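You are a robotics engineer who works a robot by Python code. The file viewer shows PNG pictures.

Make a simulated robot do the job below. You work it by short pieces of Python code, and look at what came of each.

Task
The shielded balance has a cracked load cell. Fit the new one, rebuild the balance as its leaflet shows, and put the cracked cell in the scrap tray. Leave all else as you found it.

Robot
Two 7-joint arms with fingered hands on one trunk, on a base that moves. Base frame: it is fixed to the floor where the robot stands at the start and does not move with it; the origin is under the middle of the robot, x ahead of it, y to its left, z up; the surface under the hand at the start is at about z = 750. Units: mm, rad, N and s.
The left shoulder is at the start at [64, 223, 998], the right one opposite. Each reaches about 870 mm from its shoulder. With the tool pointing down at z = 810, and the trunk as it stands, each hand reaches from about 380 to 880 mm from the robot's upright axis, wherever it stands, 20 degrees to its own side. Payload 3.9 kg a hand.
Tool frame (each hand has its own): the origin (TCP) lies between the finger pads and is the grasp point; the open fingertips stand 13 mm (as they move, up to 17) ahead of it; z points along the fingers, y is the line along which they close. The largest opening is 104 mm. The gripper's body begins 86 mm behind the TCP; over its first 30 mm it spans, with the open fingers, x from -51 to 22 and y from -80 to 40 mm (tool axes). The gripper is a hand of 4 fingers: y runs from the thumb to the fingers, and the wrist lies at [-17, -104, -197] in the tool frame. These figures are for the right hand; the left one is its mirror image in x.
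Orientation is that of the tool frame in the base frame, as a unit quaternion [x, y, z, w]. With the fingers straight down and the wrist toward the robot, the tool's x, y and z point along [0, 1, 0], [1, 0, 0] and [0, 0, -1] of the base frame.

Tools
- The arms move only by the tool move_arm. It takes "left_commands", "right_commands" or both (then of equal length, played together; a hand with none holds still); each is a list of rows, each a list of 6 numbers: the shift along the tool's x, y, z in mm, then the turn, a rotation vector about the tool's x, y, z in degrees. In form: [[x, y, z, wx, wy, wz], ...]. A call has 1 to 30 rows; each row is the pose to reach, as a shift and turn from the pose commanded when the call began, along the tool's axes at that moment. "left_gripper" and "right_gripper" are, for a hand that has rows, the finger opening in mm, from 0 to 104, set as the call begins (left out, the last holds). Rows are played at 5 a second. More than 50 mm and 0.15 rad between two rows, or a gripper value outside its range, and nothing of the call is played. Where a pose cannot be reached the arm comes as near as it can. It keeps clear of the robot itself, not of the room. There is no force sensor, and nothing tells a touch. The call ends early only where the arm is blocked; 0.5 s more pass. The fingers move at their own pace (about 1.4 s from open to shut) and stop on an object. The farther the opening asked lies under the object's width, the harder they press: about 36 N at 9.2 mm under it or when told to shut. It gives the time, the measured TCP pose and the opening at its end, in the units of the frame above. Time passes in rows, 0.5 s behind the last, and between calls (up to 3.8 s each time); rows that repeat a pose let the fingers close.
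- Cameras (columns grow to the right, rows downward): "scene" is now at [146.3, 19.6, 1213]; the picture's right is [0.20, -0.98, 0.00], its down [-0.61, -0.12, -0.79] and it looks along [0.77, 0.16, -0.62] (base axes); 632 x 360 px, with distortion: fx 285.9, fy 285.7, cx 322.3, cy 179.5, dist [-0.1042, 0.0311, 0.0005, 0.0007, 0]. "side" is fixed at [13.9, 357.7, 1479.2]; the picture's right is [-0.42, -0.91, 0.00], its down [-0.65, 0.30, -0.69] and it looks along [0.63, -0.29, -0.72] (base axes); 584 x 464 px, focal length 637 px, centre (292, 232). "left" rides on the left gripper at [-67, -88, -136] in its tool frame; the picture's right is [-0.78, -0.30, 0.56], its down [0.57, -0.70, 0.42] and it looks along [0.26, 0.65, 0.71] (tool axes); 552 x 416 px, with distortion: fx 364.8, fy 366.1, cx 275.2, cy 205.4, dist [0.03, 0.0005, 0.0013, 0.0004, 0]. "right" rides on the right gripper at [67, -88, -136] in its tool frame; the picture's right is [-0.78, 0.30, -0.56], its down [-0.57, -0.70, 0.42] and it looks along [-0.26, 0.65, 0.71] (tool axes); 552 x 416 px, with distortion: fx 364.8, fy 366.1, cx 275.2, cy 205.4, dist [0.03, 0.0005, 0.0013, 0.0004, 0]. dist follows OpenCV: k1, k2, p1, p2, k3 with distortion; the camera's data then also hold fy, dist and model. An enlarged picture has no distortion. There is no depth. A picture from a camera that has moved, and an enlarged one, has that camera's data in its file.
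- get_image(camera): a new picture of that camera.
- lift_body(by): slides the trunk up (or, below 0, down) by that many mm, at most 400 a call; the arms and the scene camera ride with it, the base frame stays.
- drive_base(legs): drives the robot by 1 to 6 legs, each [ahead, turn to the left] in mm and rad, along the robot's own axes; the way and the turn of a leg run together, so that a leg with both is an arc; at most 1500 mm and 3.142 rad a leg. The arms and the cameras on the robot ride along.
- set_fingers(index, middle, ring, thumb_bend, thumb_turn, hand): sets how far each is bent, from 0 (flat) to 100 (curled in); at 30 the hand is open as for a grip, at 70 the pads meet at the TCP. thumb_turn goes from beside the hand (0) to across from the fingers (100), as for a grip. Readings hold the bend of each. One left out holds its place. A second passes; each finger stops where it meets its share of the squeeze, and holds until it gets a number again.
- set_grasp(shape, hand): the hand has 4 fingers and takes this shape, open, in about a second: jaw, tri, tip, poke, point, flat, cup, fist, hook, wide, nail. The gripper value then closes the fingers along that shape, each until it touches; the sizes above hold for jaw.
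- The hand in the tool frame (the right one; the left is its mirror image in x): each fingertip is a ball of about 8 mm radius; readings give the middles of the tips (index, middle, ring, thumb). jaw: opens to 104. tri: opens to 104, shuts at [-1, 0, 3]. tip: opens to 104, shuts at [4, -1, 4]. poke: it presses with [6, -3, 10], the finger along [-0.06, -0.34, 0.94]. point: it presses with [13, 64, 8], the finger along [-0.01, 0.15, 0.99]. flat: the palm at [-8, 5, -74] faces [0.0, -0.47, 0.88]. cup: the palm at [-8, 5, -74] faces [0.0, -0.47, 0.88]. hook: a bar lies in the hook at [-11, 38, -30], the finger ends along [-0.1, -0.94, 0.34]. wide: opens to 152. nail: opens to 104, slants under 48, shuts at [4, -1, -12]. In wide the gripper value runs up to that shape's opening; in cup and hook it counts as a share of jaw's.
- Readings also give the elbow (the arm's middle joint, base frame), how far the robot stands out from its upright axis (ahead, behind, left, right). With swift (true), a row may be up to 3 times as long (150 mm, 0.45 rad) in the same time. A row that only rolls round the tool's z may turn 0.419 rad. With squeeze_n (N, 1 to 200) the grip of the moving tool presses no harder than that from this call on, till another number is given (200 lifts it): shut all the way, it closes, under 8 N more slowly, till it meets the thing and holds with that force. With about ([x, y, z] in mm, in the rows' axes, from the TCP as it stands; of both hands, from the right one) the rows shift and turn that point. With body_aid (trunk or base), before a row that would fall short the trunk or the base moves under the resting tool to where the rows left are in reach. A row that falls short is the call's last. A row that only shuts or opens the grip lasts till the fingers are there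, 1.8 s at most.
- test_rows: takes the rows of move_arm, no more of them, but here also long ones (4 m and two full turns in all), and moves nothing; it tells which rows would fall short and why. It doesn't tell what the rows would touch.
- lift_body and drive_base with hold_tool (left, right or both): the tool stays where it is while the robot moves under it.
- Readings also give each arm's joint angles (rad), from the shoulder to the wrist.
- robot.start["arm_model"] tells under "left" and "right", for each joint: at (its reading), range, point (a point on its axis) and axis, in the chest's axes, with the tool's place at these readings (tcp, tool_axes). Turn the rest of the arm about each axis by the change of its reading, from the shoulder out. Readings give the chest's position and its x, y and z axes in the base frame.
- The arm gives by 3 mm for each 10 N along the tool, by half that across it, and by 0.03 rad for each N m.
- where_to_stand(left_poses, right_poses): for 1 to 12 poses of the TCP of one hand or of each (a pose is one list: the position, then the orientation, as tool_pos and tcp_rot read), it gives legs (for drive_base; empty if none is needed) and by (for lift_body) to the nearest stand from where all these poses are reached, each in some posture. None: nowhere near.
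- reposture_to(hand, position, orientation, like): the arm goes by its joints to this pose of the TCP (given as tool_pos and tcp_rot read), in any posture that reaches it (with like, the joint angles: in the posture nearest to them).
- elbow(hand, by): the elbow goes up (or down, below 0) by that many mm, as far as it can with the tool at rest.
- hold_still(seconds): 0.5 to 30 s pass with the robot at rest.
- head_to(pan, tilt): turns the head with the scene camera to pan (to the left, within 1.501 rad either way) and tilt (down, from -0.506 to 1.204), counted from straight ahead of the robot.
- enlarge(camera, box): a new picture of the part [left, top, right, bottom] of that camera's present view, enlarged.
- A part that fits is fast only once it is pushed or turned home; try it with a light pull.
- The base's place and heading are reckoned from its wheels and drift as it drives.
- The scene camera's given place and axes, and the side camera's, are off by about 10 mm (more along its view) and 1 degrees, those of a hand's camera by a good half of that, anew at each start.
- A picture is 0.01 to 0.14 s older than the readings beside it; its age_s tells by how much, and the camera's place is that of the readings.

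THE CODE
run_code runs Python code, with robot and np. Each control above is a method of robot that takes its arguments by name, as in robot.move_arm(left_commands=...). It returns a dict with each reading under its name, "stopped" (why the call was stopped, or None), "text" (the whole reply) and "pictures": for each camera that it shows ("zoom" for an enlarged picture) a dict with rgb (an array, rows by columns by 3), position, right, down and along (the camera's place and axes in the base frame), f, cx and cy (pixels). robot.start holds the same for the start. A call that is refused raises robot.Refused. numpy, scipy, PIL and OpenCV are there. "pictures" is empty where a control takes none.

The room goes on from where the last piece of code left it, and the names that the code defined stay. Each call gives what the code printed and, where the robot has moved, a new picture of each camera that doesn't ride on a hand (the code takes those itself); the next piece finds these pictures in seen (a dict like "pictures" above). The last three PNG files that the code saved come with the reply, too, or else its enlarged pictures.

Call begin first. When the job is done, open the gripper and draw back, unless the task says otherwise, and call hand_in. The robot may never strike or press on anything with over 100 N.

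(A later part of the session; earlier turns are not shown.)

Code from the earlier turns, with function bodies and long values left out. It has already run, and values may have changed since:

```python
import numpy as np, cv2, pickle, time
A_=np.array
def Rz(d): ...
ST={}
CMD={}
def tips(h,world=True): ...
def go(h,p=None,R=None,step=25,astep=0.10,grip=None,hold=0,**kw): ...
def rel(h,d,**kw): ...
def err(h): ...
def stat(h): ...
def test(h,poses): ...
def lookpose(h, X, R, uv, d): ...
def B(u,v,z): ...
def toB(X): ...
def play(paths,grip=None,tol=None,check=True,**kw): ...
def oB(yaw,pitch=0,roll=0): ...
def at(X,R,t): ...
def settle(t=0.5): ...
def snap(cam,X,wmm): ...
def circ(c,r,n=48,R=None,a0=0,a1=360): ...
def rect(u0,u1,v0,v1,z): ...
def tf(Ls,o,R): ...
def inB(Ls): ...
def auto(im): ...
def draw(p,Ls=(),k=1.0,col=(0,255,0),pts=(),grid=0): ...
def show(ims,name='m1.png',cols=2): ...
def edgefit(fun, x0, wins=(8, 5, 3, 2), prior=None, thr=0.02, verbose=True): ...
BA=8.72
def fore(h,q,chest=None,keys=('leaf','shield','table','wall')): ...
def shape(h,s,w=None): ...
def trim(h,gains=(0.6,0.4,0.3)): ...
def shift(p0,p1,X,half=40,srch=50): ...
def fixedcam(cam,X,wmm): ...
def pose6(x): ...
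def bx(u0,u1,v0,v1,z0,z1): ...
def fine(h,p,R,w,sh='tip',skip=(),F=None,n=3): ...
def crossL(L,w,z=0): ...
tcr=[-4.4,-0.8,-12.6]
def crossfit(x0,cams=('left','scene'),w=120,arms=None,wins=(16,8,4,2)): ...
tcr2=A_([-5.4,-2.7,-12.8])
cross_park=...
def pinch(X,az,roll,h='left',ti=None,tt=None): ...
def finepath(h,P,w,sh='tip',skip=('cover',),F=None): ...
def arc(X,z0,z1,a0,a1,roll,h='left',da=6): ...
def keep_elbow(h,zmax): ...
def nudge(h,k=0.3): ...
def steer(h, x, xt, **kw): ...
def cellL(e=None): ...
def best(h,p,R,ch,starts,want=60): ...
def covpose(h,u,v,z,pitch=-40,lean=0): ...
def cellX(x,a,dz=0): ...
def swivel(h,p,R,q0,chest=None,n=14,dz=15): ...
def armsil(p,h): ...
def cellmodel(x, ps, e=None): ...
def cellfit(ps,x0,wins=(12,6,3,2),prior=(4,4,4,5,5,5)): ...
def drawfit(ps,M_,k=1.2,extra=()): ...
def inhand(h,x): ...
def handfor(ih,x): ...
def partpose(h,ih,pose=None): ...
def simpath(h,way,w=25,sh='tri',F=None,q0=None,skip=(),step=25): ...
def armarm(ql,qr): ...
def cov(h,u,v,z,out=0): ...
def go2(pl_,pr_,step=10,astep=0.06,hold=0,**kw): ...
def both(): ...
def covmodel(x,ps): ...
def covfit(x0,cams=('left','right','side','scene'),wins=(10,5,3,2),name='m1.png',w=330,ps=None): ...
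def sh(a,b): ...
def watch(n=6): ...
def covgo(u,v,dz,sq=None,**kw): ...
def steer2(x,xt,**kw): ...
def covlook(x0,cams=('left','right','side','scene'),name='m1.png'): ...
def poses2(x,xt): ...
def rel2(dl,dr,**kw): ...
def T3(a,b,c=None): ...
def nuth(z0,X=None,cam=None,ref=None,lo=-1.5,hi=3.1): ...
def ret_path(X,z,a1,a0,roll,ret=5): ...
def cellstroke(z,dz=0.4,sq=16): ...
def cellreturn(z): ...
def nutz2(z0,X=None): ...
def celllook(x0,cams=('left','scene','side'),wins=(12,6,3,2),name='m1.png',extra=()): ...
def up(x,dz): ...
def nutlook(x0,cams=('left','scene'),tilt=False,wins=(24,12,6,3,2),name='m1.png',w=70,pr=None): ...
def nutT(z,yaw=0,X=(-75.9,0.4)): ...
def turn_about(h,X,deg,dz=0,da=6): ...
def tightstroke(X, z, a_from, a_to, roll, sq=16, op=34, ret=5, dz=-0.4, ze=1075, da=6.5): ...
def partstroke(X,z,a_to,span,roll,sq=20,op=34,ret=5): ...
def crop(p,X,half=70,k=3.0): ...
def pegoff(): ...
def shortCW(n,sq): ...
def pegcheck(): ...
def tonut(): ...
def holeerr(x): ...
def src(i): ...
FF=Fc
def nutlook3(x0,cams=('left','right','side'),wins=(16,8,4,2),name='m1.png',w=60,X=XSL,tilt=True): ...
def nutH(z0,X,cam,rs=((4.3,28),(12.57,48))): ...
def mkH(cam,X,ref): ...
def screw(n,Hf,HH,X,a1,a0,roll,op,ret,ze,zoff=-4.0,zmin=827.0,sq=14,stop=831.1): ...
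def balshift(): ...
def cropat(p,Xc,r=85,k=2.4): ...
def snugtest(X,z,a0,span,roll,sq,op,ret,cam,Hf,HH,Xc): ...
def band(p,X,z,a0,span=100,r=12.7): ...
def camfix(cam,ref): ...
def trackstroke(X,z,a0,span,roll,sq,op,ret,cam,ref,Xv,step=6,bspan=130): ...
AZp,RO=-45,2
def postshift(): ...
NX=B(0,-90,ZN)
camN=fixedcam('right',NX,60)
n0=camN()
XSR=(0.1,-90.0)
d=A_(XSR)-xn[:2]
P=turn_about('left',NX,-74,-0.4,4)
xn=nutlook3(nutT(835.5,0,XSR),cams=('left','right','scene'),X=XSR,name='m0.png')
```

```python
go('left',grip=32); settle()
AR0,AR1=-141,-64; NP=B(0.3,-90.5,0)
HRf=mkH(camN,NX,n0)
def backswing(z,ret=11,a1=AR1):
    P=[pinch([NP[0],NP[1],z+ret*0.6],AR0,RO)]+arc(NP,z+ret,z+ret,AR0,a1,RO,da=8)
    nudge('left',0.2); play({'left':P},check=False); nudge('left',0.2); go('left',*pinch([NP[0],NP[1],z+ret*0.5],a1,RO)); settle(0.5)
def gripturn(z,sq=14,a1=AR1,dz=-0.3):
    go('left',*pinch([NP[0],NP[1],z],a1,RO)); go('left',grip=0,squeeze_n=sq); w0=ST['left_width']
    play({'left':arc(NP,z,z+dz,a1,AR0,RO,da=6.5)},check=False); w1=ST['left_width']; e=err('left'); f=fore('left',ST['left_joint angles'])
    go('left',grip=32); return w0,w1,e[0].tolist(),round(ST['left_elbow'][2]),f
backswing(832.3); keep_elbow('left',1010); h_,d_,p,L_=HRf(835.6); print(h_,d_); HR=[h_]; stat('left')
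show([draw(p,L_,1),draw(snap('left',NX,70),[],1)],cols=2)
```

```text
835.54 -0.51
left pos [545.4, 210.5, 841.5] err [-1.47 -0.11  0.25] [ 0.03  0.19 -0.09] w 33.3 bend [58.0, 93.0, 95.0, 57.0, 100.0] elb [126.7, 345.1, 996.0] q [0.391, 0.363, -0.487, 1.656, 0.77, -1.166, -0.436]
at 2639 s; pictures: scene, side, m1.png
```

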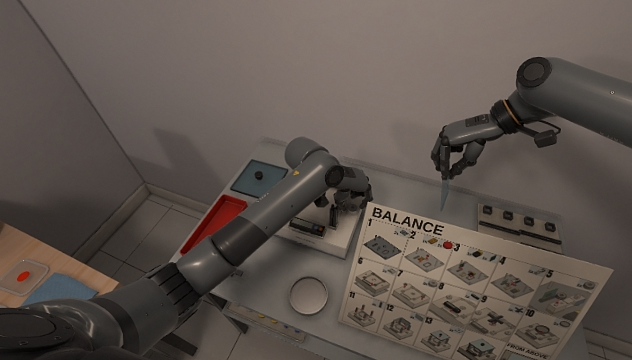

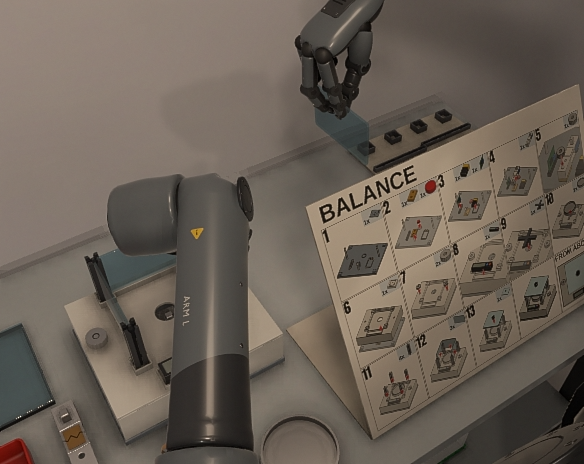

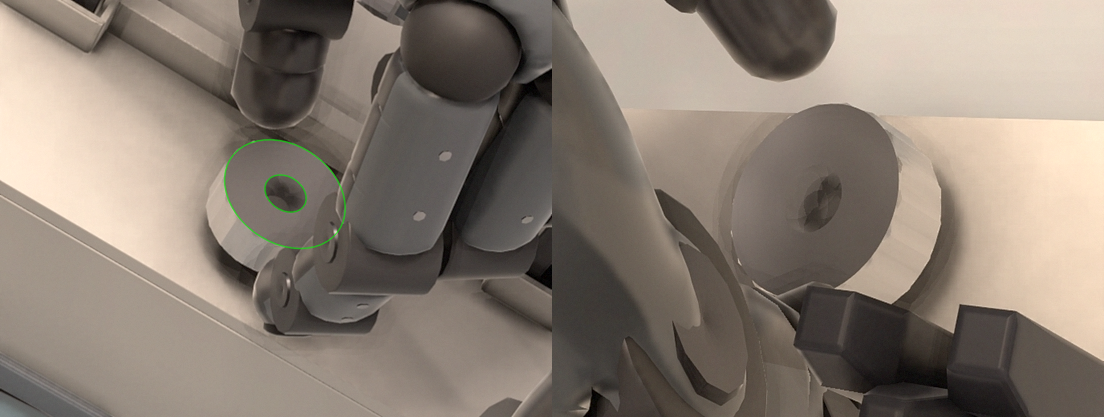

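```python
def screwR(n,sq=14,stop=831.2):
    for k in range(n):
        z=max(828.2,HR[-1]-3.8); r=gripturn(z,sq); backswing(z); keep_elbow('left',1010)
        h_,d_,p,L_=HRf(HR[-1]-0.27); HR.append(h_); print(len(HR),h_,d_,r,ST['left_joint angles'][:3])
        if r[0]<14 or r[1]<13 or h_<stop or abs(h_-HR[-2])>1.0 or r[4][0]<25: break
    return p,L_
p,L_=screwR(5)
show([draw(p,L_,1),draw(snap('left',NX,70),[],1),auto(snap('right',CMD['right'][0]+[0,0,-30],170)['rgb'])],cols=3)
```

```text
2 835.26 -0.49 (23.0, 19.7, [-1.18, 0.92, -0.69], 1102, (46, 'shield')) [0.405, 0.394, -0.518]
3 834.94 -0.43 (21.0, 21.1, [-1.88, 0.62, -1.31], 1104, (45, 'shield')) [0.407, 0.407, -0.529]
4 834.77 -0.52 (21.0, 20.9, [0.62, -0.38, 0.51], 1103, (45, 'shield')) [0.424, 0.443, -0.564]
5 834.5 -0.49 (19.6, 18.6, [-0.68, 0.02, -0.12], 1106, (45, 'shield')) [0.436, 0.471, -0.592]
6 834.18 -0.49 (19.1, 18.6, [-0.08, 0.52, -0.15], 1108, (43, 'shield')) [0.449, 0.501, -0.621]
at 2690 s; pictures: scene, side, m1.png
```

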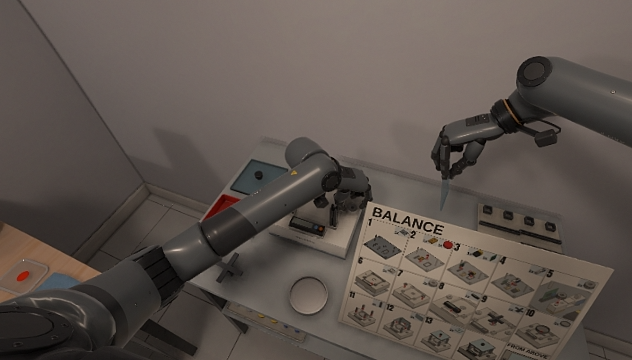

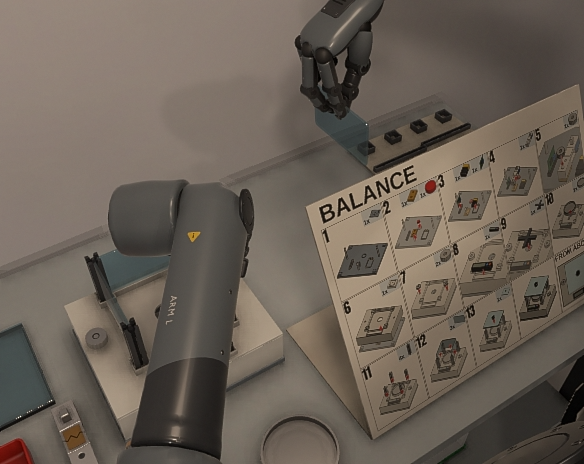

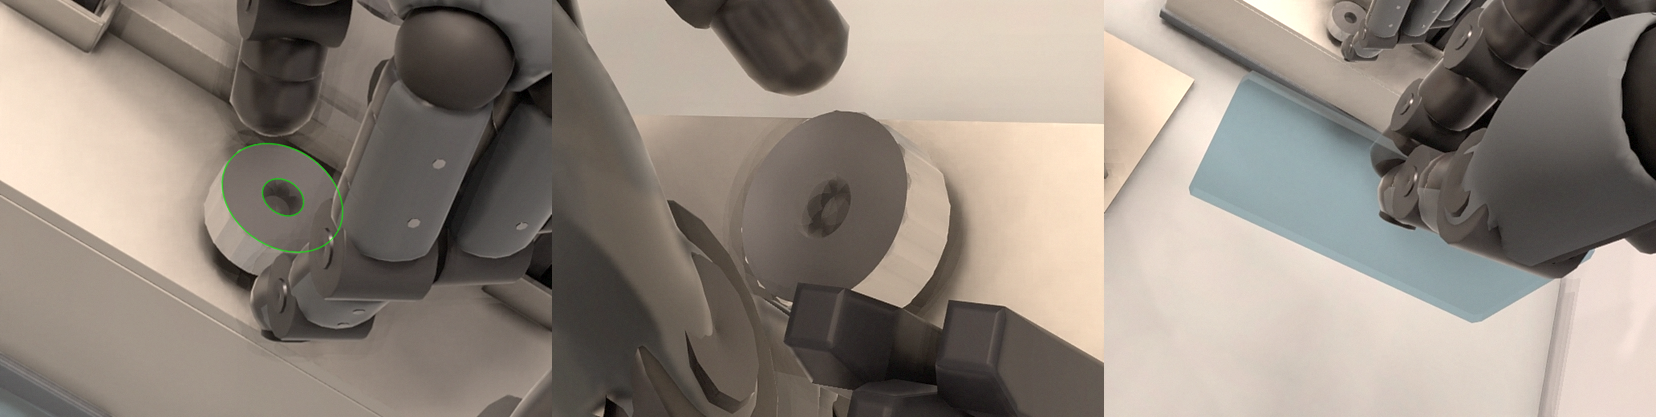

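```python
p,L_=screwR(12,stop=831.2)
show([draw(p,L_,1),draw(snap('left',NX,70),[],1),auto(snap('right',CMD['right'][0]+[0,0,-30],170)['rgb'])],cols=3)
```

```text
7 833.98 -0.49 (23.9, 21.4, [-0.28, 0.22, -0.53], 1112, (44, 'shield')) [0.461, 0.522, -0.642]
8 833.52 -0.47 (21.9, 21.3, [-0.28, -0.78, 0.77], 1110, (45, 'shield')) [0.415, 0.422, -0.548]
9 833.47 -0.52 (21.0, 21.0, [-0.28, 0.12, -1.17], 1106, (43, 'shield')) [0.431, 0.45, -0.572]
10 833.18 -0.47 (18.5, 17.9, [0.42, 1.02, -0.42], 1103, (44, 'shield')) [0.443, 0.476, -0.602]
11 832.94 -0.49 (21.6, 19.8, [-0.28, -0.28, -0.53], 1111, (42, 'shield')) [0.457, 0.503, -0.63]
12 833.2 -0.24 (21.1, 20.9, [-0.08, -0.88, -1.09], 1111, (43, 'shield')) [0.408, 0.403, -0.531]
13 832.37 -0.45 (21.4, 20.4, [-0.78, 0.82, -0.45], 1103, (44, 'shield')) [0.412, 0.417, -0.543]
14 832.09 -0.44 (18.3, 17.7, [-0.18, 0.02, -0.62], 1104, (43, 'shield')) [0.424, 0.443, -0.567]
15 831.9 -0.45 (23.5, 20.2, [-0.48, -0.38, 0.36], 1107, (43, 'shield')) [0.438, 0.473, -0.6]
16 831.57 -0.45 (19.6, 19.1, [-0.58, 1.12, -0.25], 1109, (43, 'shield')) [0.447, 0.499, -0.623]
17 831.27 -0.37 (21.1, 21.0, [0.22, 0.32, -0.15], 1108, (41, 'shield')) [0.461, 0.524, -0.649]
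18 831.06 -0.4 (22.8, 22.4, [-0.78, 1.22, -0.05], 1113, (42, 'shield')) [0.419, 0.438, -0.56]
at 2814 s; pictures: scene, side, m1.png
```

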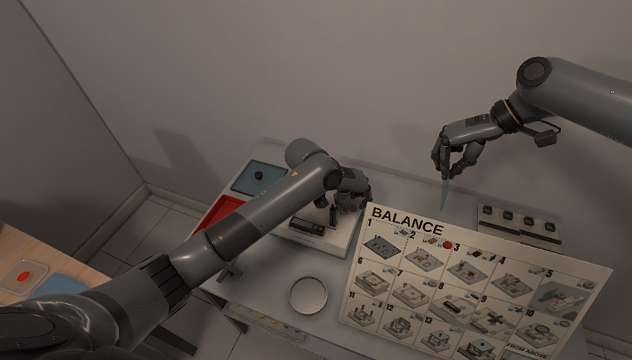

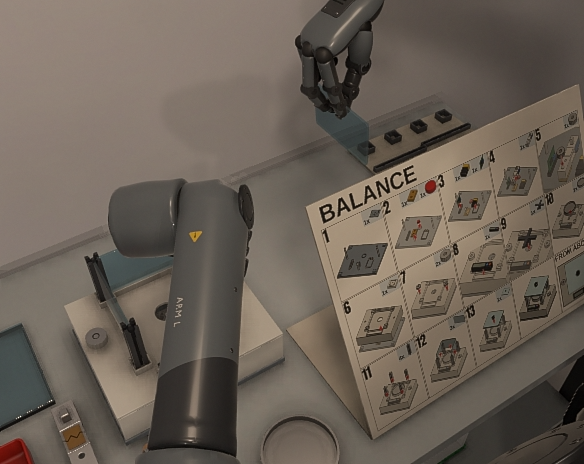

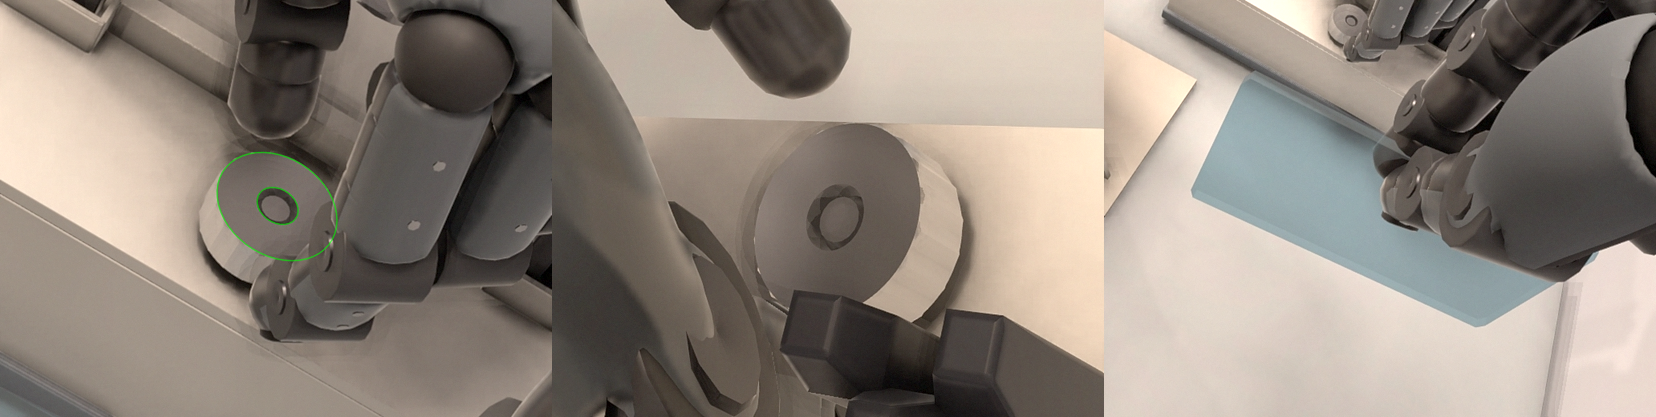

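```python
camB=fixedcam('scene',B(-90,-40,810),170); b0=camB()
def balshift():
    b=camB(); return [np.round(shift(b0,b,X_,half=16,srch=10)[0],1).tolist() for X_ in(B(-121,-113,816),B(-121,-60,790))]
for k in range(3):
    p,L_=screwR(1,sq=16); print(balshift())
    if HR[-2]-HR[-1]<0.1: break
show([draw(p,L_,1),draw(snap('left',NX,70),[],1),draw(camB(),[],1)],cols=3)
```

```text
19 830.78 -0.4 (20.8, 18.7, [-0.68, 2.72, 0.95], 1105, (42, 'shield')) [0.431, 0.452, -0.578]
[[0.4, -0.8], [1.0, -0.0]]
20 830.72 -0.47 (21.0, 20.5, [-0.38, -1.58, 0.95], 1104, (41, 'shield')) [0.438, 0.482, -0.602]
[[0.4, -0.9], [-0.1, -0.4]]
at 2834 s; pictures: scene, side, m1.png
```

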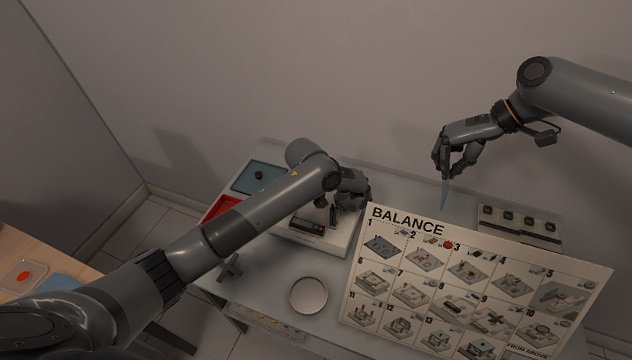

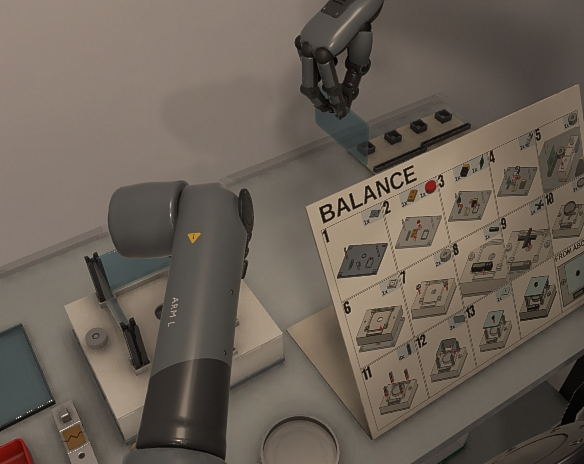

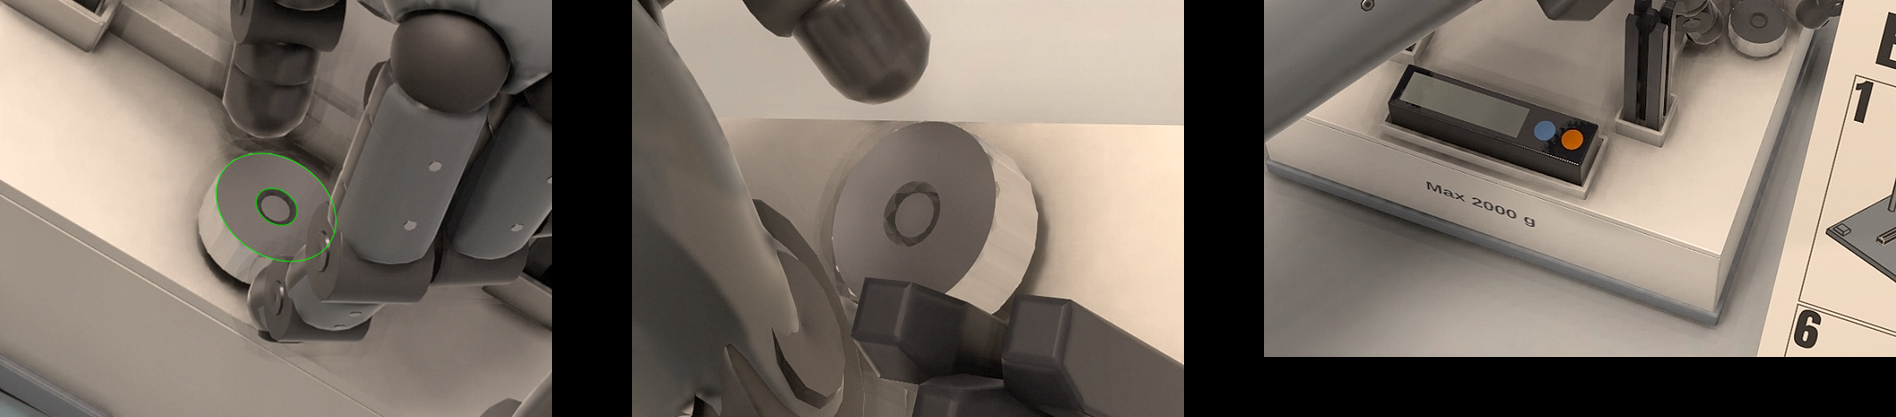

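```python
def snugR(sq,span=30,z=828.3):
    go('left',*pinch([NP[0],NP[1],z],AR1,RO)); go('left',grip=0,squeeze_n=sq); settle(); w0=ST['left_width']
    play({'left':arc(NP,z,z,AR1,AR1-span,RO,da=3)},check=False); settle(); w1=ST['left_width']; e=err('left')
    go('left',grip=32); settle()
    P=[pinch([NP[0],NP[1],z+7],AR1-span,RO)]+arc(NP,z+11,z+11,AR1-span,AR1,RO,da=8); play({'left':P},check=False); go('left',*pinch([NP[0],NP[1],z+5.5],AR1,RO)); settle(1)
    h_,d_,p,L_=HRf(HR[-1]); HR.append(h_); print(sq,w0,w1,e,h_,d_,balshift()); return p
ps_=[p]+[snugR(26),snugR(28),snugR(28)]
show([cropat(q,B(0,-90,824)) for q in ps_],cols=4)
```

```text
26 18.2 18.3 (array([-0.46,  1.57, -0.55]), array([ 0.33, -0.13,  0.63])) 830.64 -0.43 [[0.4, -0.8], [-0.1, -0.4]]
28 16.9 16.7 (array([-1.96,  0.27,  0.35]), array([ 0.08, -0.05,  0.63])) 830.57 -0.36 [[0.4, -0.8], [-0.0, -0.4]]
28 17.8 18.2 (array([-7.16, -0.13, -1.15]), array([-0.17,  0.95,  0.38])) 830.31 -0.17 [[0.3, -0.6], [0.6, -0.0]]
at 2865 s; pictures: scene, side, m1.png
```

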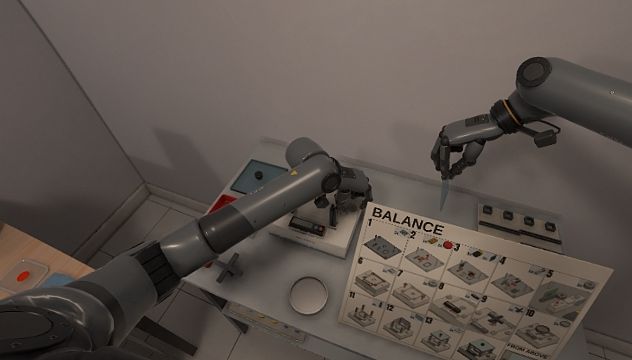

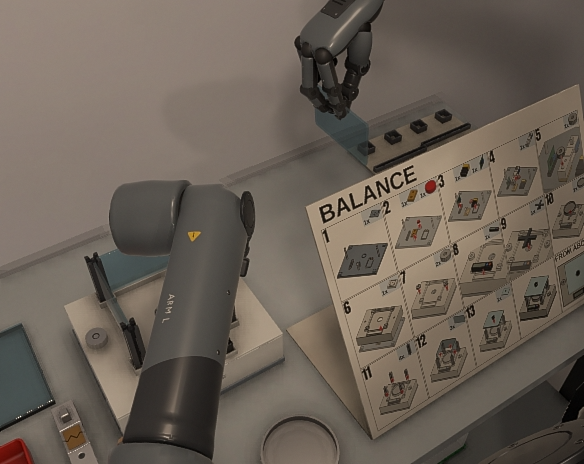

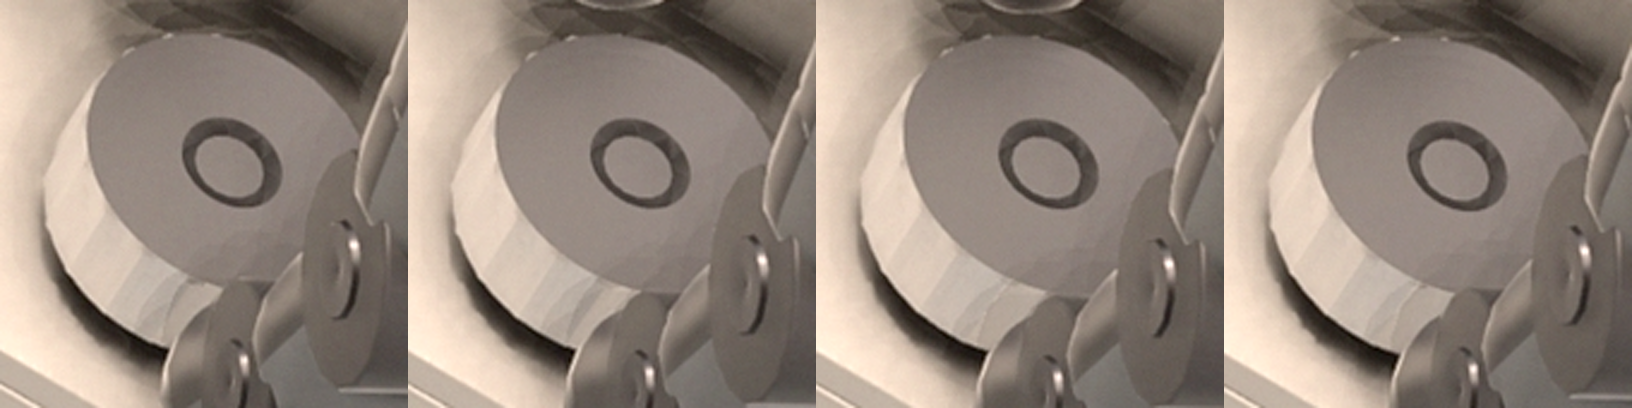

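```python
stat('left')
P=[pinch([NP[0],NP[1],845],AR1,RO),pinch([NP[0],NP[1],862],-72,RO),pinch([NP[0],NP[1],880],-88,RO),pinch([NP[0],NP[1],940],-88,RO)]
simpath('left',P,w=32,sh='tip',F=FF,skip=('cover',),step=5)
for w_ in P: go('left',*w_,step=8,astep=0.06)
FF['nutRs']=bx(-13,13,-103,-77,816,831)
R=oB(-75,12); pv=lookpose('left',B(0,-58,910),R,(400,200),330); print(np.round(toB(pv)))
way=[(B(-50,10,965),oB(-80)),(pv+[0,0,10],R),(pv,R)]
simpath('left',way,w=32,sh='tip',F=FF,step=10); print(test('left',way)[:60])
```

```text
left pos [547.0, 210.1, 837.7] err [ 0.13 -0.51  0.45] [-0.03  0.04  0.12] w 30.3 bend [58.0, 93.0, 95.0, 59.0, 100.0] elb [135.8, 386.1, 1021.4] q [0.468, 0.534, -0.658, 1.676, 0.876, -1.028, -0.307]
[  4. -89. 848.] e 0.0 lim 0.82 fore (52, 'shield') hand (4.6, 'railR') [ 0.48  0.54 -0.65  1.69  0.88 -1.05 -0.3 ] [-375.  152. 1024.]
[  4. -89. 865.] e 0.0 lim 0.82 fore (64, 'shield') hand (9.5, 'post1-1') [ 0.53  0.56 -0.63  1.68  1.03 -1.1  -0.45] [-362.  157. 1036.]
[  4. -90. 883.] e 0.0 lim 0.77 fore (81, 'shield') hand (14.7, 'post1-1') [ 0.64  0.57 -0.62  1.59  1.27 -1.23 -0.76] [-337.  155. 1056.]
[  4. -90. 943.] e 0.0 lim 0.69 fore (100, 'shield') hand (28.8, 'post1-1') [ 0.69  0.6  -0.57  1.68  1.31 -1.32 -0.67] [-327.  164. 1072.]
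[  38.   70. 1033.]
[-50.  10. 965.] e 0.0 lim 0.54 fore (142, 'leaf') hand (50.1, 'post-1-1') [ 0.54  0.84 -0.39  1.84  1.5  -1.46 -0.79] [-379.  224. 1087.]
[  38.   70. 1043.] e 0.0 lim 0.46 fore (183, 'wall') hand (61.6, 'post-11') [ 0.79  0.79 -0.26  1.38  1.68 -1.54 -0.96] [-325.  208. 1127.]
[  38.   70. 1033.] e 0.0 lim 0.48 fore (183, 'wall') hand (123.5, 'post11') [ 0.77  0.78 -0.26  1.38  1.67 -1.53 -0.98] [-326.  207. 1124.]
every row is in reach
left fingertips at the last pose, as n
at 2870 s; pictures: scene, side
```

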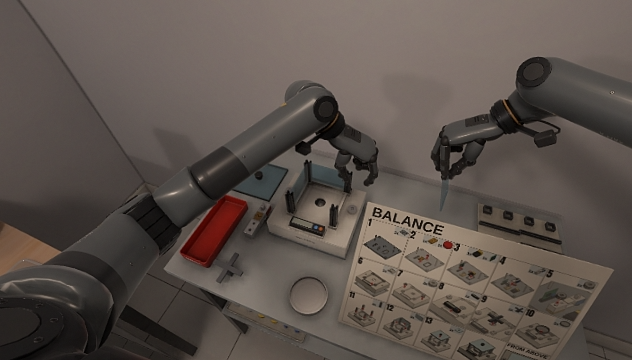

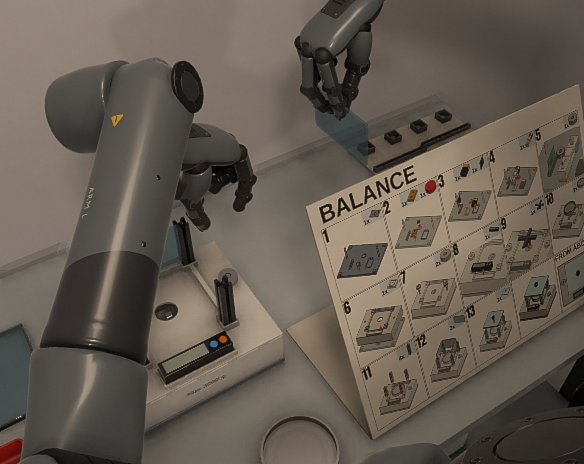

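```python
R=oB(-35,-10); pv=lookpose('left',B(0,0,812),R,(400,240),290); print(np.round(toB(pv)))
way=[(B(-30,-30,960),oB(-70)),(pv+[0,0,25],R)]
simpath('left',way,w=32,sh='tip',F=FF,step=10); t_=test('left',way); print(t_[:60]); assert t_.startswith('every')
for w_ in way: go('left',*w_,step=15)
keep_elbow('left',1040); settle(1); stat('left')
PG=[snap(c,B(0,-1,810),45) for c in('left','scene','side','right')]
peg=inB(rect(-4.6,5.4,-6.5,3.5,808.5)+[circ((0,0,815.8),15)])
show([draw(p,peg,1.2) for p in PG],cols=2)
```

```text
[ 12.  55. 940.]
[-30. -30. 960.] e 0.0 lim 0.64 fore (141, 'leaf') hand (52.3, 'post-1-1') [ 0.57  0.76 -0.47  1.86  1.34 -1.36 -0.56] [-367.  206. 1077.]
[ 12.  55. 965.] e 0.0 lim 0.61 fore (175, 'shield') hand (56.4, 'paneL') [ 0.62  0.81 -0.48  1.76  1.05 -1.4  -0.04] [-360.  214. 1093.]
every row is in reach
left fingertips at the last pose, as n
left pos [533.9, 354.6, 965.9] err [0.49 0.17 1.12] [0.04 0.15 0.03] w 30.3 bend [58.0, 93.0, 95.0, 59.0, 100.0] elb [158.0, 386.7, 1033.1] q [0.538, 0.471, -0.204, 1.717, 0.761, -1.635, -0.22]
at 2876 s; pictures: scene, side, m1.png
```

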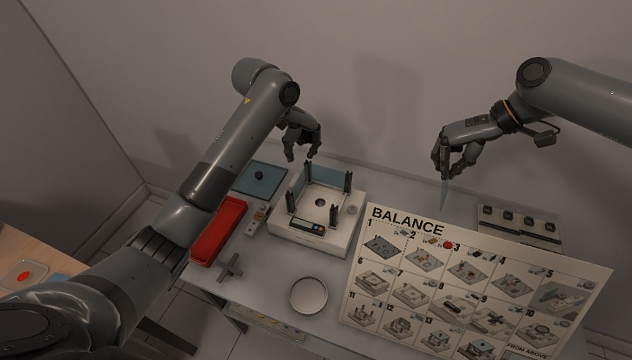

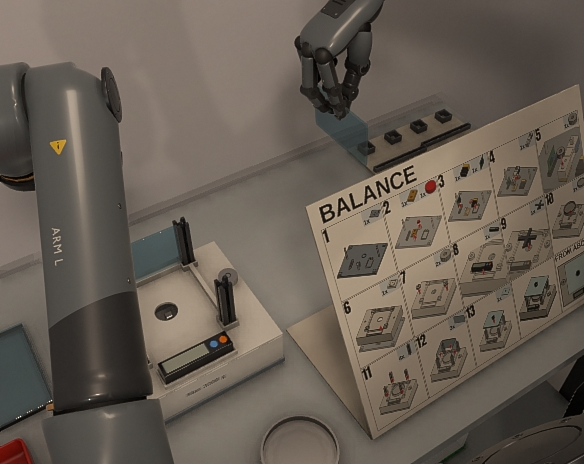

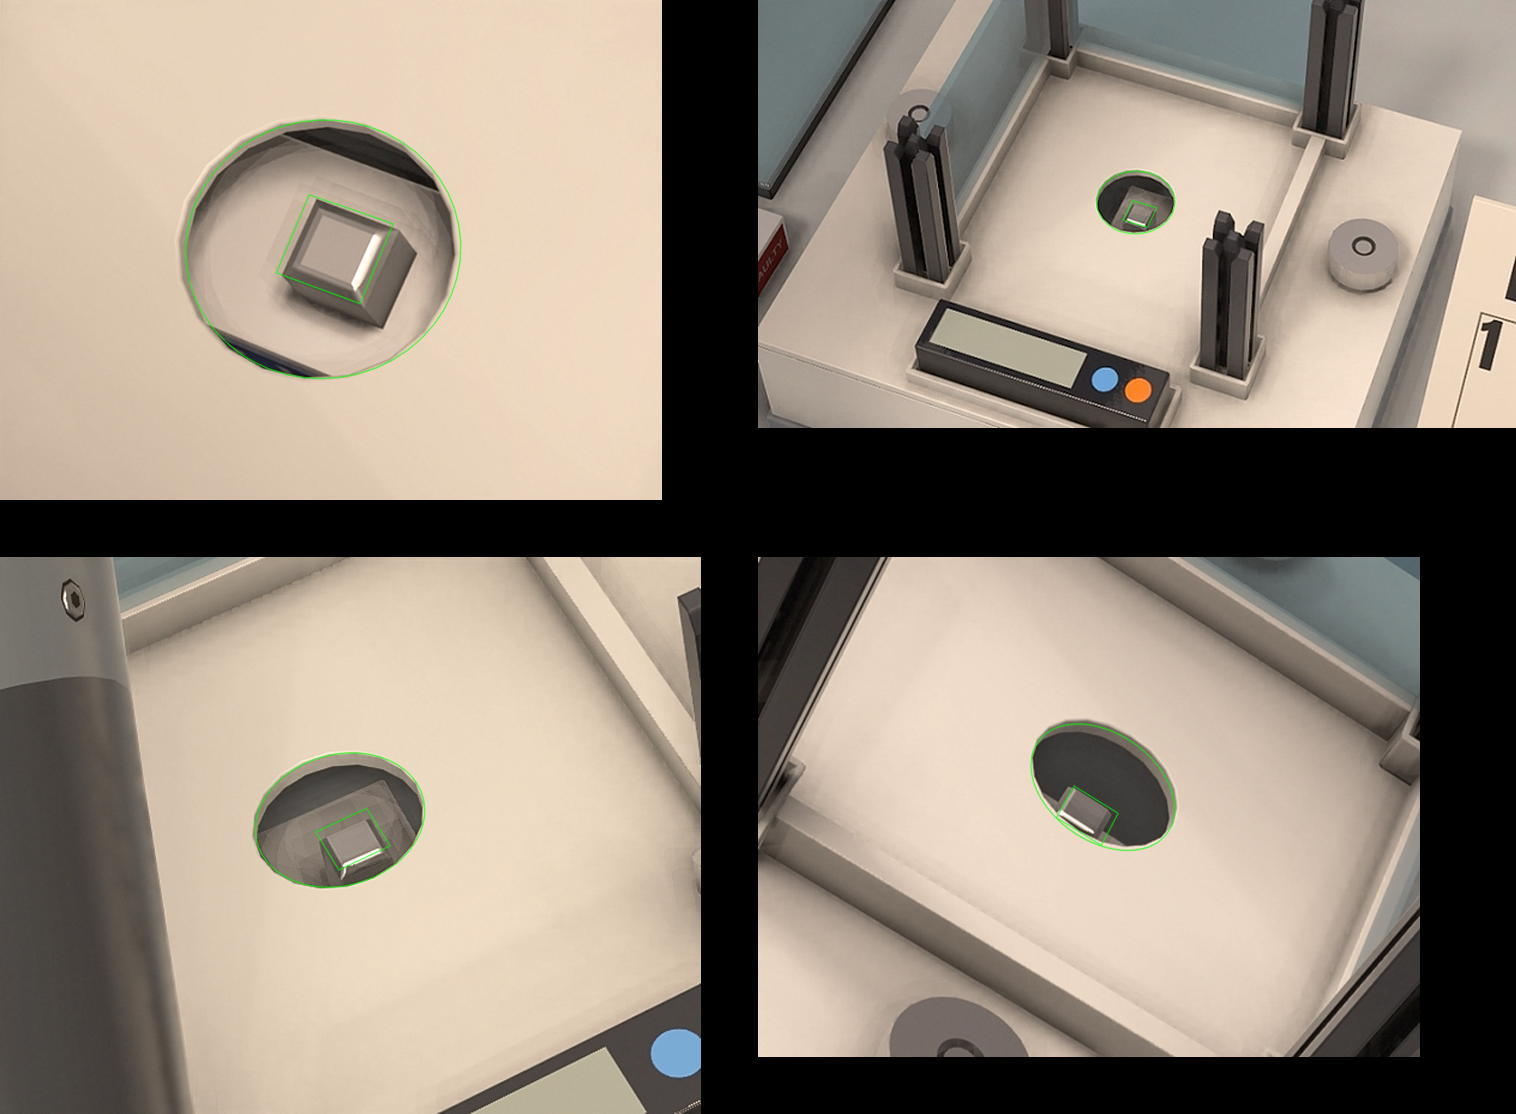

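```python
XPEG=A_([-0.2,-1.6])
go('left',B(-120,110,965),oB(-33,1.5,0),step=18)
shape('left','nail',38); print(ST['left_fingertips'])
XCp=A_([-243.6,150.9,783.8,0,0,-2.])
def crossgrip(x,dz=-1.9):
    R=oB(-33+x[5],1.5,0); return at(B(x[0]-0.3,x[1]+0.7,x[2]+dz),R,tcr)
pg,Rg=crossgrip(XCp); print(np.round(toB(pg),1),np.round(toB(cross_park[0]),1))
way=[(pg+[0,0,110],Rg),(pg+[0,0,18],Rg),(pg,Rg)]
simpath('left',way,w=38,sh='tip',F=FF,skip=('crossU','crossV'),step=10); t_=test('left',way); print(t_[:60]); assert t_.startswith('every')
go('left',*way[0],step=18); keep_elbow('left',1030); go('left',*way[1],step=12); trim('left',(0.6,0.3)); stat('left'); print(np.round([toB(t) for t in tips('left')[[0,3]]],1))
xc=crossfit(XCp,arms=dict(left=(2,3),scene=(2,3)))
```

```text
[[-10.3, 25.3, -12.0], [11.0, -3.7, -46.3], [30.5, -6.9, -53.6], [-0.7, -26.8, -12.7]]
[-240.5  154.6  769.3] [-239.5  154.9  770.1]
[-240.  155.  879.] e 0.0 lim 0.16 fore (220, 'shield') hand (69.1, 'post-11') [-0.45  0.39  0.29  2.35  0.98 -1.45 -0.69] [-642.  114.  991.]
[-240.  155.  787.] e 0.0 lim 0.18 fore (146, 'table') hand (29.2, 'tray') [-0.46  0.33  0.19  2.14  0.91 -1.27 -0.86] [-645.   95.  985.]
[-240.  155.  769.] e 0.0 lim 0.4 fore (128, 'table') hand (25.4, 'tray') [-0.46  0.32  0.17  2.09  0.9  -1.23 -0.89] [-643.   92.  984.]
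every row is in reach
left fingertips at the last pose, as n
left pos [267.8, 414.3, 788.5] err [-0.6   0.23  1.17] [-0.02 -0.16  0.04] w 37.7 bend [67.0, 93.0, 95.0, 46.0, 100.0] elb [-123.0, 294.0, 984.9] q [-0.468, 0.333, 0.185, 2.143, 0.911, -1.262, -0.859]
[[-225.4  131.9  801. ]
 [-263.7  169.9  800.4]]
fit n 110 of 108 med px 0.22
cross [-243.77  151.26  783.14    0.31   -0.57   -2.33]
at 2888 s; pictures: scene, side, m1.png
```

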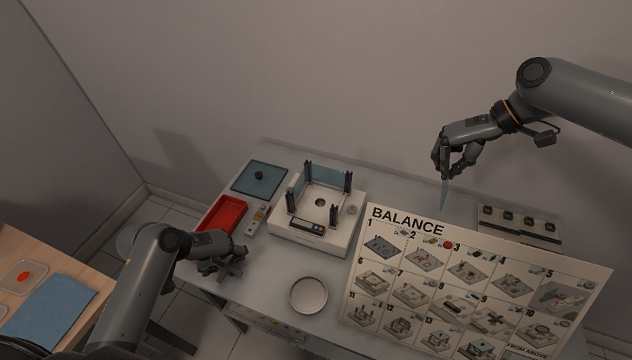

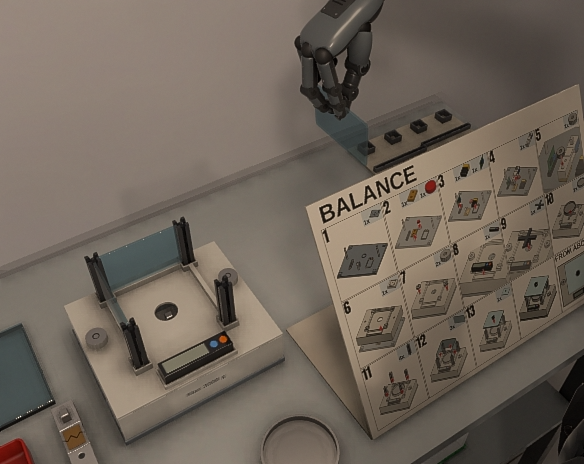

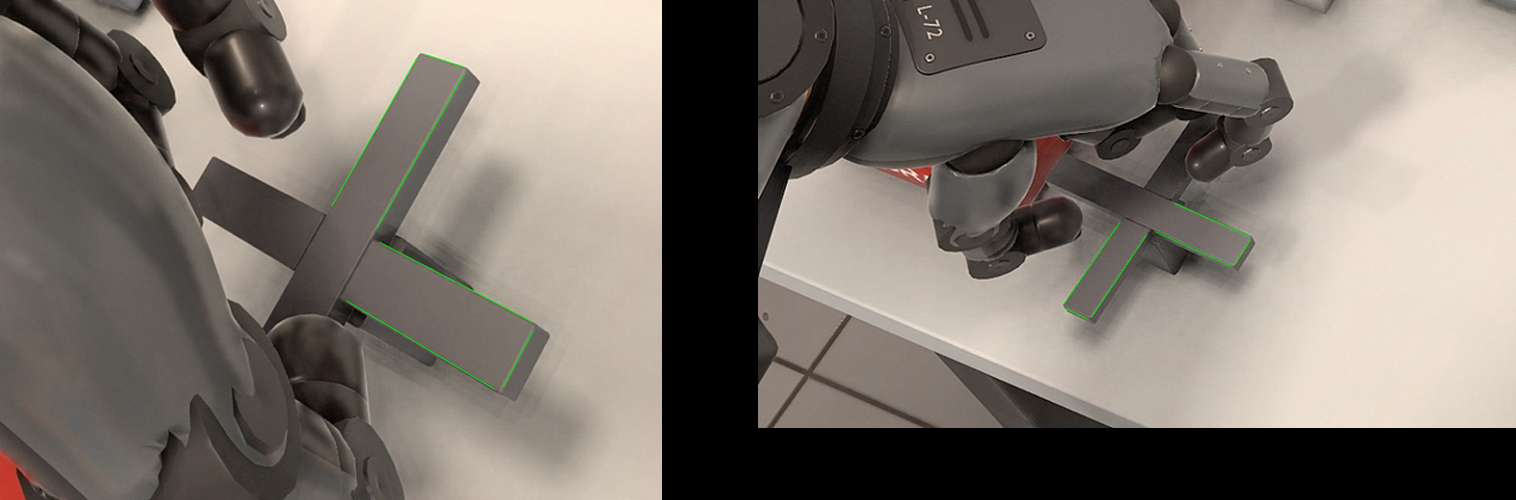

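```python
pg,Rg=at(B(xc[0],xc[1],783.0),oB(-33-0.3,1.5,0),tcr2); print(np.round(toB(pg),1))
go('left',pg+[0,0,8],Rg,step=4); go('left',pg,step=3); settle(); trim('left',(0.4,)); stat('left'); print(np.round([toB(t) for t in tips('left')[[0,3]]],1))
go('left',grip=0,hold=8,squeeze_n=6); settle(); print(ST['left_width'])
go('left',grip=0,hold=2,squeeze_n=12); settle(); stat('left'); print(np.round([toB(t) for t in tips('left')[[0,3]]],1))
rel('left',[0,0,10],step=2.5); settle()
xc=crossfit(up(xc,10),arms=dict(left=(2,3),scene=(2,3)))
```

```text
[-238.3  154.1  770.3]
left pos [268.0, 413.3, 769.1] err [-2.62 -0.65 -1.18] [0.19 0.13 0.09] w 37.7 bend [67.0, 93.0, 95.0, 46.0, 100.0] elb [-124.0, 287.3, 984.0] q [-0.468, 0.314, 0.164, 2.101, 0.876, -1.213, -0.86]
[[-224.6  131.3  781.5]
 [-264.   168.1  781.2]]
18.6
left pos [269.0, 414.7, 769.9] err [-1.62  0.75 -0.38] [0.25 0.04 0.09] w 17.8 bend [73.0, 100.0, 100.0, 50.0, 100.0] elb [-124.0, 287.3, 984.0] q [-0.468, 0.314, 0.164, 2.103, 0.878, -1.215, -0.86]
[[-232.3  139.3  781.3]
 [-256.5  166.1  782.4]]
fit n 111 of 108 med px 0.26
cross [-243.5   152.55  792.08    1.01    0.31   -2.54]
at 2898 s; pictures: scene, side, m1.png
```

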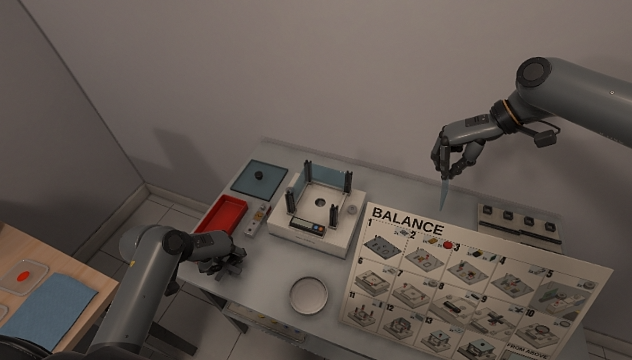

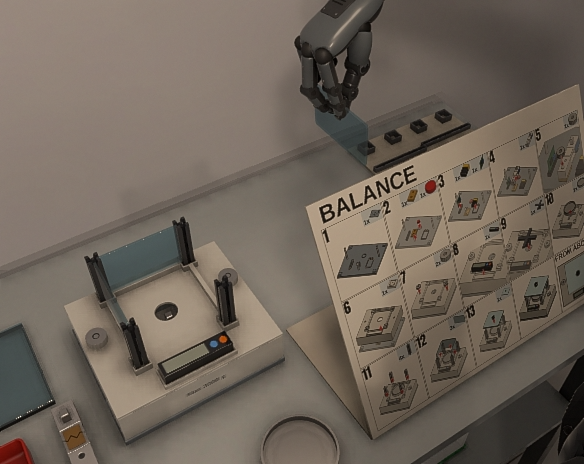

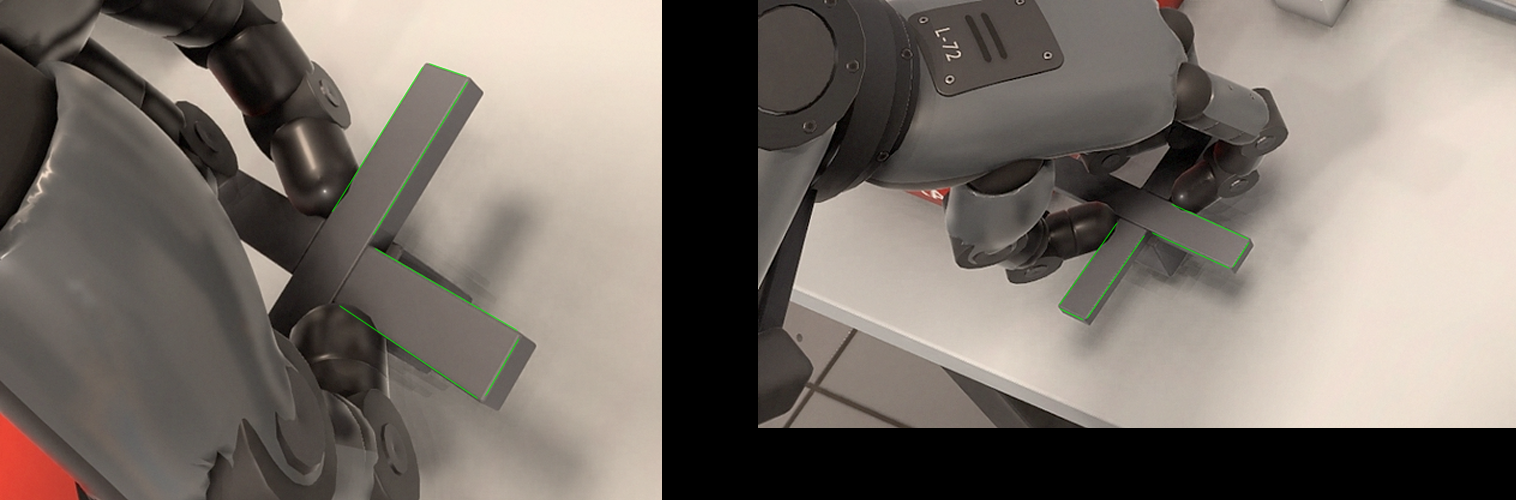

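```python
IHc=inhand('left',xc); FF.pop('crossU'); FF.pop('crossV')
def crT(z,u=XPEG[0],v=XPEG[1],yaw=-1.0): return A_([u,v,z,0,0,yaw],float)
way=[handfor(IHc,crT(830,-240,150,-2)),handfor(IHc,crT(900,-190,120,-2)),handfor(IHc,crT(955,-170,70)),handfor(IHc,crT(955)),handfor(IHc,crT(880)),handfor(IHc,crT(856))]
simpath('left',way+[handfor(IHc,crT(827))],w=20,sh='tip',F=FF,step=10,skip=('cover',)); t_=test('left',way); print(t_[:60]); assert t_.startswith('every')
for w_ in way[:4]: go('left',*w_,step=12)
keep_elbow('left',1040); go('left',*way[4],step=10); go('left',*way[5],step=6); trim('left',(0.6,0.3)); stat('left')
def crossfit3(x0,cams=('left','scene','right'),wins=(14,7,4,2),name='m1.png',arms=dict(left=(2,3),scene=(2,3),right=(2,3)),w=110):
    ps=[snap(c,B(*x0[:3])+[0,0,-12],w) for c in cams]
    def m(x):
        o,R=pose6(x); Ls=tf(crossL(41.4,5.85),o,R); out=[]
        for p in ps: out+=[(p,Ls[3*k+j]) for k in arms[p['cam']] for j in range(3)]
        return out
    x=edgefit(m,A_(x0,float),wins=wins,prior=[3,3,3,3,3,4]); o,R=pose6(x); print('cross',np.round(x,2),'foot',np.round(toB(o-32.4*R[:,2]),2)); M_=m(x)
    ex=tf(rect(-8,8,-8,8,-32.4),o,R)+inB([circ((0,0,815.8),15)])
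    show([draw(p,[l for q,l in M_ if q is p]+ex,1.1) for p in ps],name,cols=3); return x
xc=crossfit3(crT(856))
```

```text
[-235.  151.  818.] e 0.0 lim 0.29 fore (148, 'table') hand (33.8, 'tray') [-0.47  0.34  0.21  2.22  0.91 -1.3  -0.76] [-645.   98.  986.]
[-185.  121.  888.] e 0.0 lim 0.21 fore (183, 'table') hand (54.2, 'tray') [-0.29  0.38  0.16  2.31  0.85 -1.44 -0.53] [-595.  118.  975.]
[-165.   71.  943.] e 0.0 lim 0.09 fore (207, 'shield') hand (82.8, 'post-11') [-0.18  0.38  0.05  2.42  0.74 -1.56 -0.31] [-559.  120.  969.]
[  5.  -0. 943.] e 0.0 lim 0.12 fore (154, 'shield') hand (36.9, 'post-11') [ 0.35  0.31 -0.19  1.88  0.6  -1.45 -0.19] [-397.  104.  988.]
[  5.  -0. 868.] e 0.0 lim 0.58 fore (79, 'shield') hand (6.0, 'paneB') [ 0.27  0.29 -0.24  1.76  0.56 -1.27 -0.27] [-420.   97.  977.]
[  5.  -0. 844.] e 0.0 lim 0.68 fore (55, 'shield') hand (3.6, 'paneB') [ 0.25  0.28 -0.25  1.72  0.56 -1.22 -0.29] [-425.   94.  974.]
[  5.  -0. 815.] e 0.0 lim 0.67 fore (26, 'shield') hand (3.6, 'paneB') [ 0.24  0.27 -0.26  1.65  0.55 -1.14 -0.33] [-429.   91.  972.]
every row is in reach
left fingertips at the last pose, as n
left pos [534.1, 299.1, 843.3] err [-0.41  0.7  -0.89] [ 0.13 -0.18  0.1 ] w 17.6 bend [73.0, 100.0, 100.0, 50.0, 100.0] elb [97.9, 327.6, 975.7] q [0.255, 0.279, -0.25, 1.71, 0.553, -1.211, -0.297]
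fit n 142 of 162 med px 0.61
cross [  0.76  -2.31 856.52   0.8   -0.33   0.06] foot [  0.94  -1.86 824.12]
at 2912 s; pictures: scene, side
```

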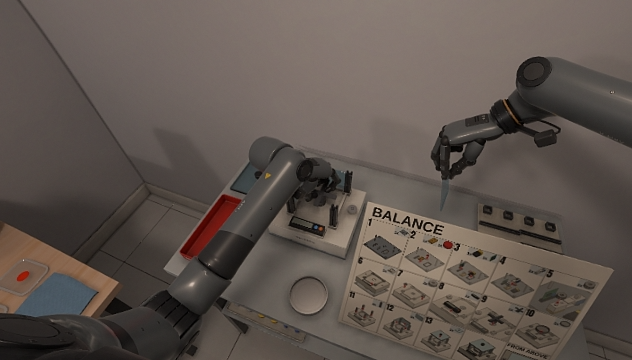

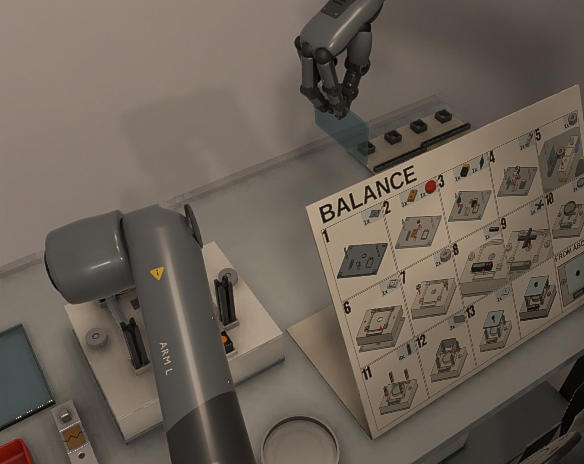

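```python
def crossfit3(x0,cams=('left','scene','right'),wins=(14,7,4,2),name='m1.png',arms=dict(left=(2,3),scene=(2,3),right=(2,3)),w=110):
    ps=[snap(c,B(*x0[:3])+[0,0,-12],w) for c in cams]
    def m(x):
        o,R=pose6(x); Ls=tf(crossL(41.4,5.85),o,R); out=[]
        for p in ps: out+=[(p,Ls[3*k+j]) for k in arms[p['cam']] for j in range(3)]
        return out
    x=edgefit(m,A_(x0,float),wins=wins,prior=[3,3,3,3,3,4]); o,R=pose6(x); print('cross',np.round(x,2),'foot',np.round(toB(o-32.4*R[:,2]),2)); M_=m(x)
    ex=tf(rect(-8,8,-8,8,-32.4),o,R)+inB([circ((0,0,815.8),15)])
    show([draw(p,[l for q,l in M_ if q is p]+ex,1.1) for p in ps],name,cols=2); return x
steer('left',np.r_[xc[:3],xc[3:5]*0.7,xc[5]],crT(846),step=2.5); settle(); print(err('left'))
xc=crossfit3(crT(846))
```

```text
(array([1.02, 0.74, 1.96]), array([ 0.09, -0.21,  0.17]))
fit n 125 of 162 med px 0.59
cross [  0.09  -1.97 849.     6.05  -1.43  -1.09] foot [  0.93   1.44 816.79]
at 2914 s; pictures: scene, side, m1.png
```

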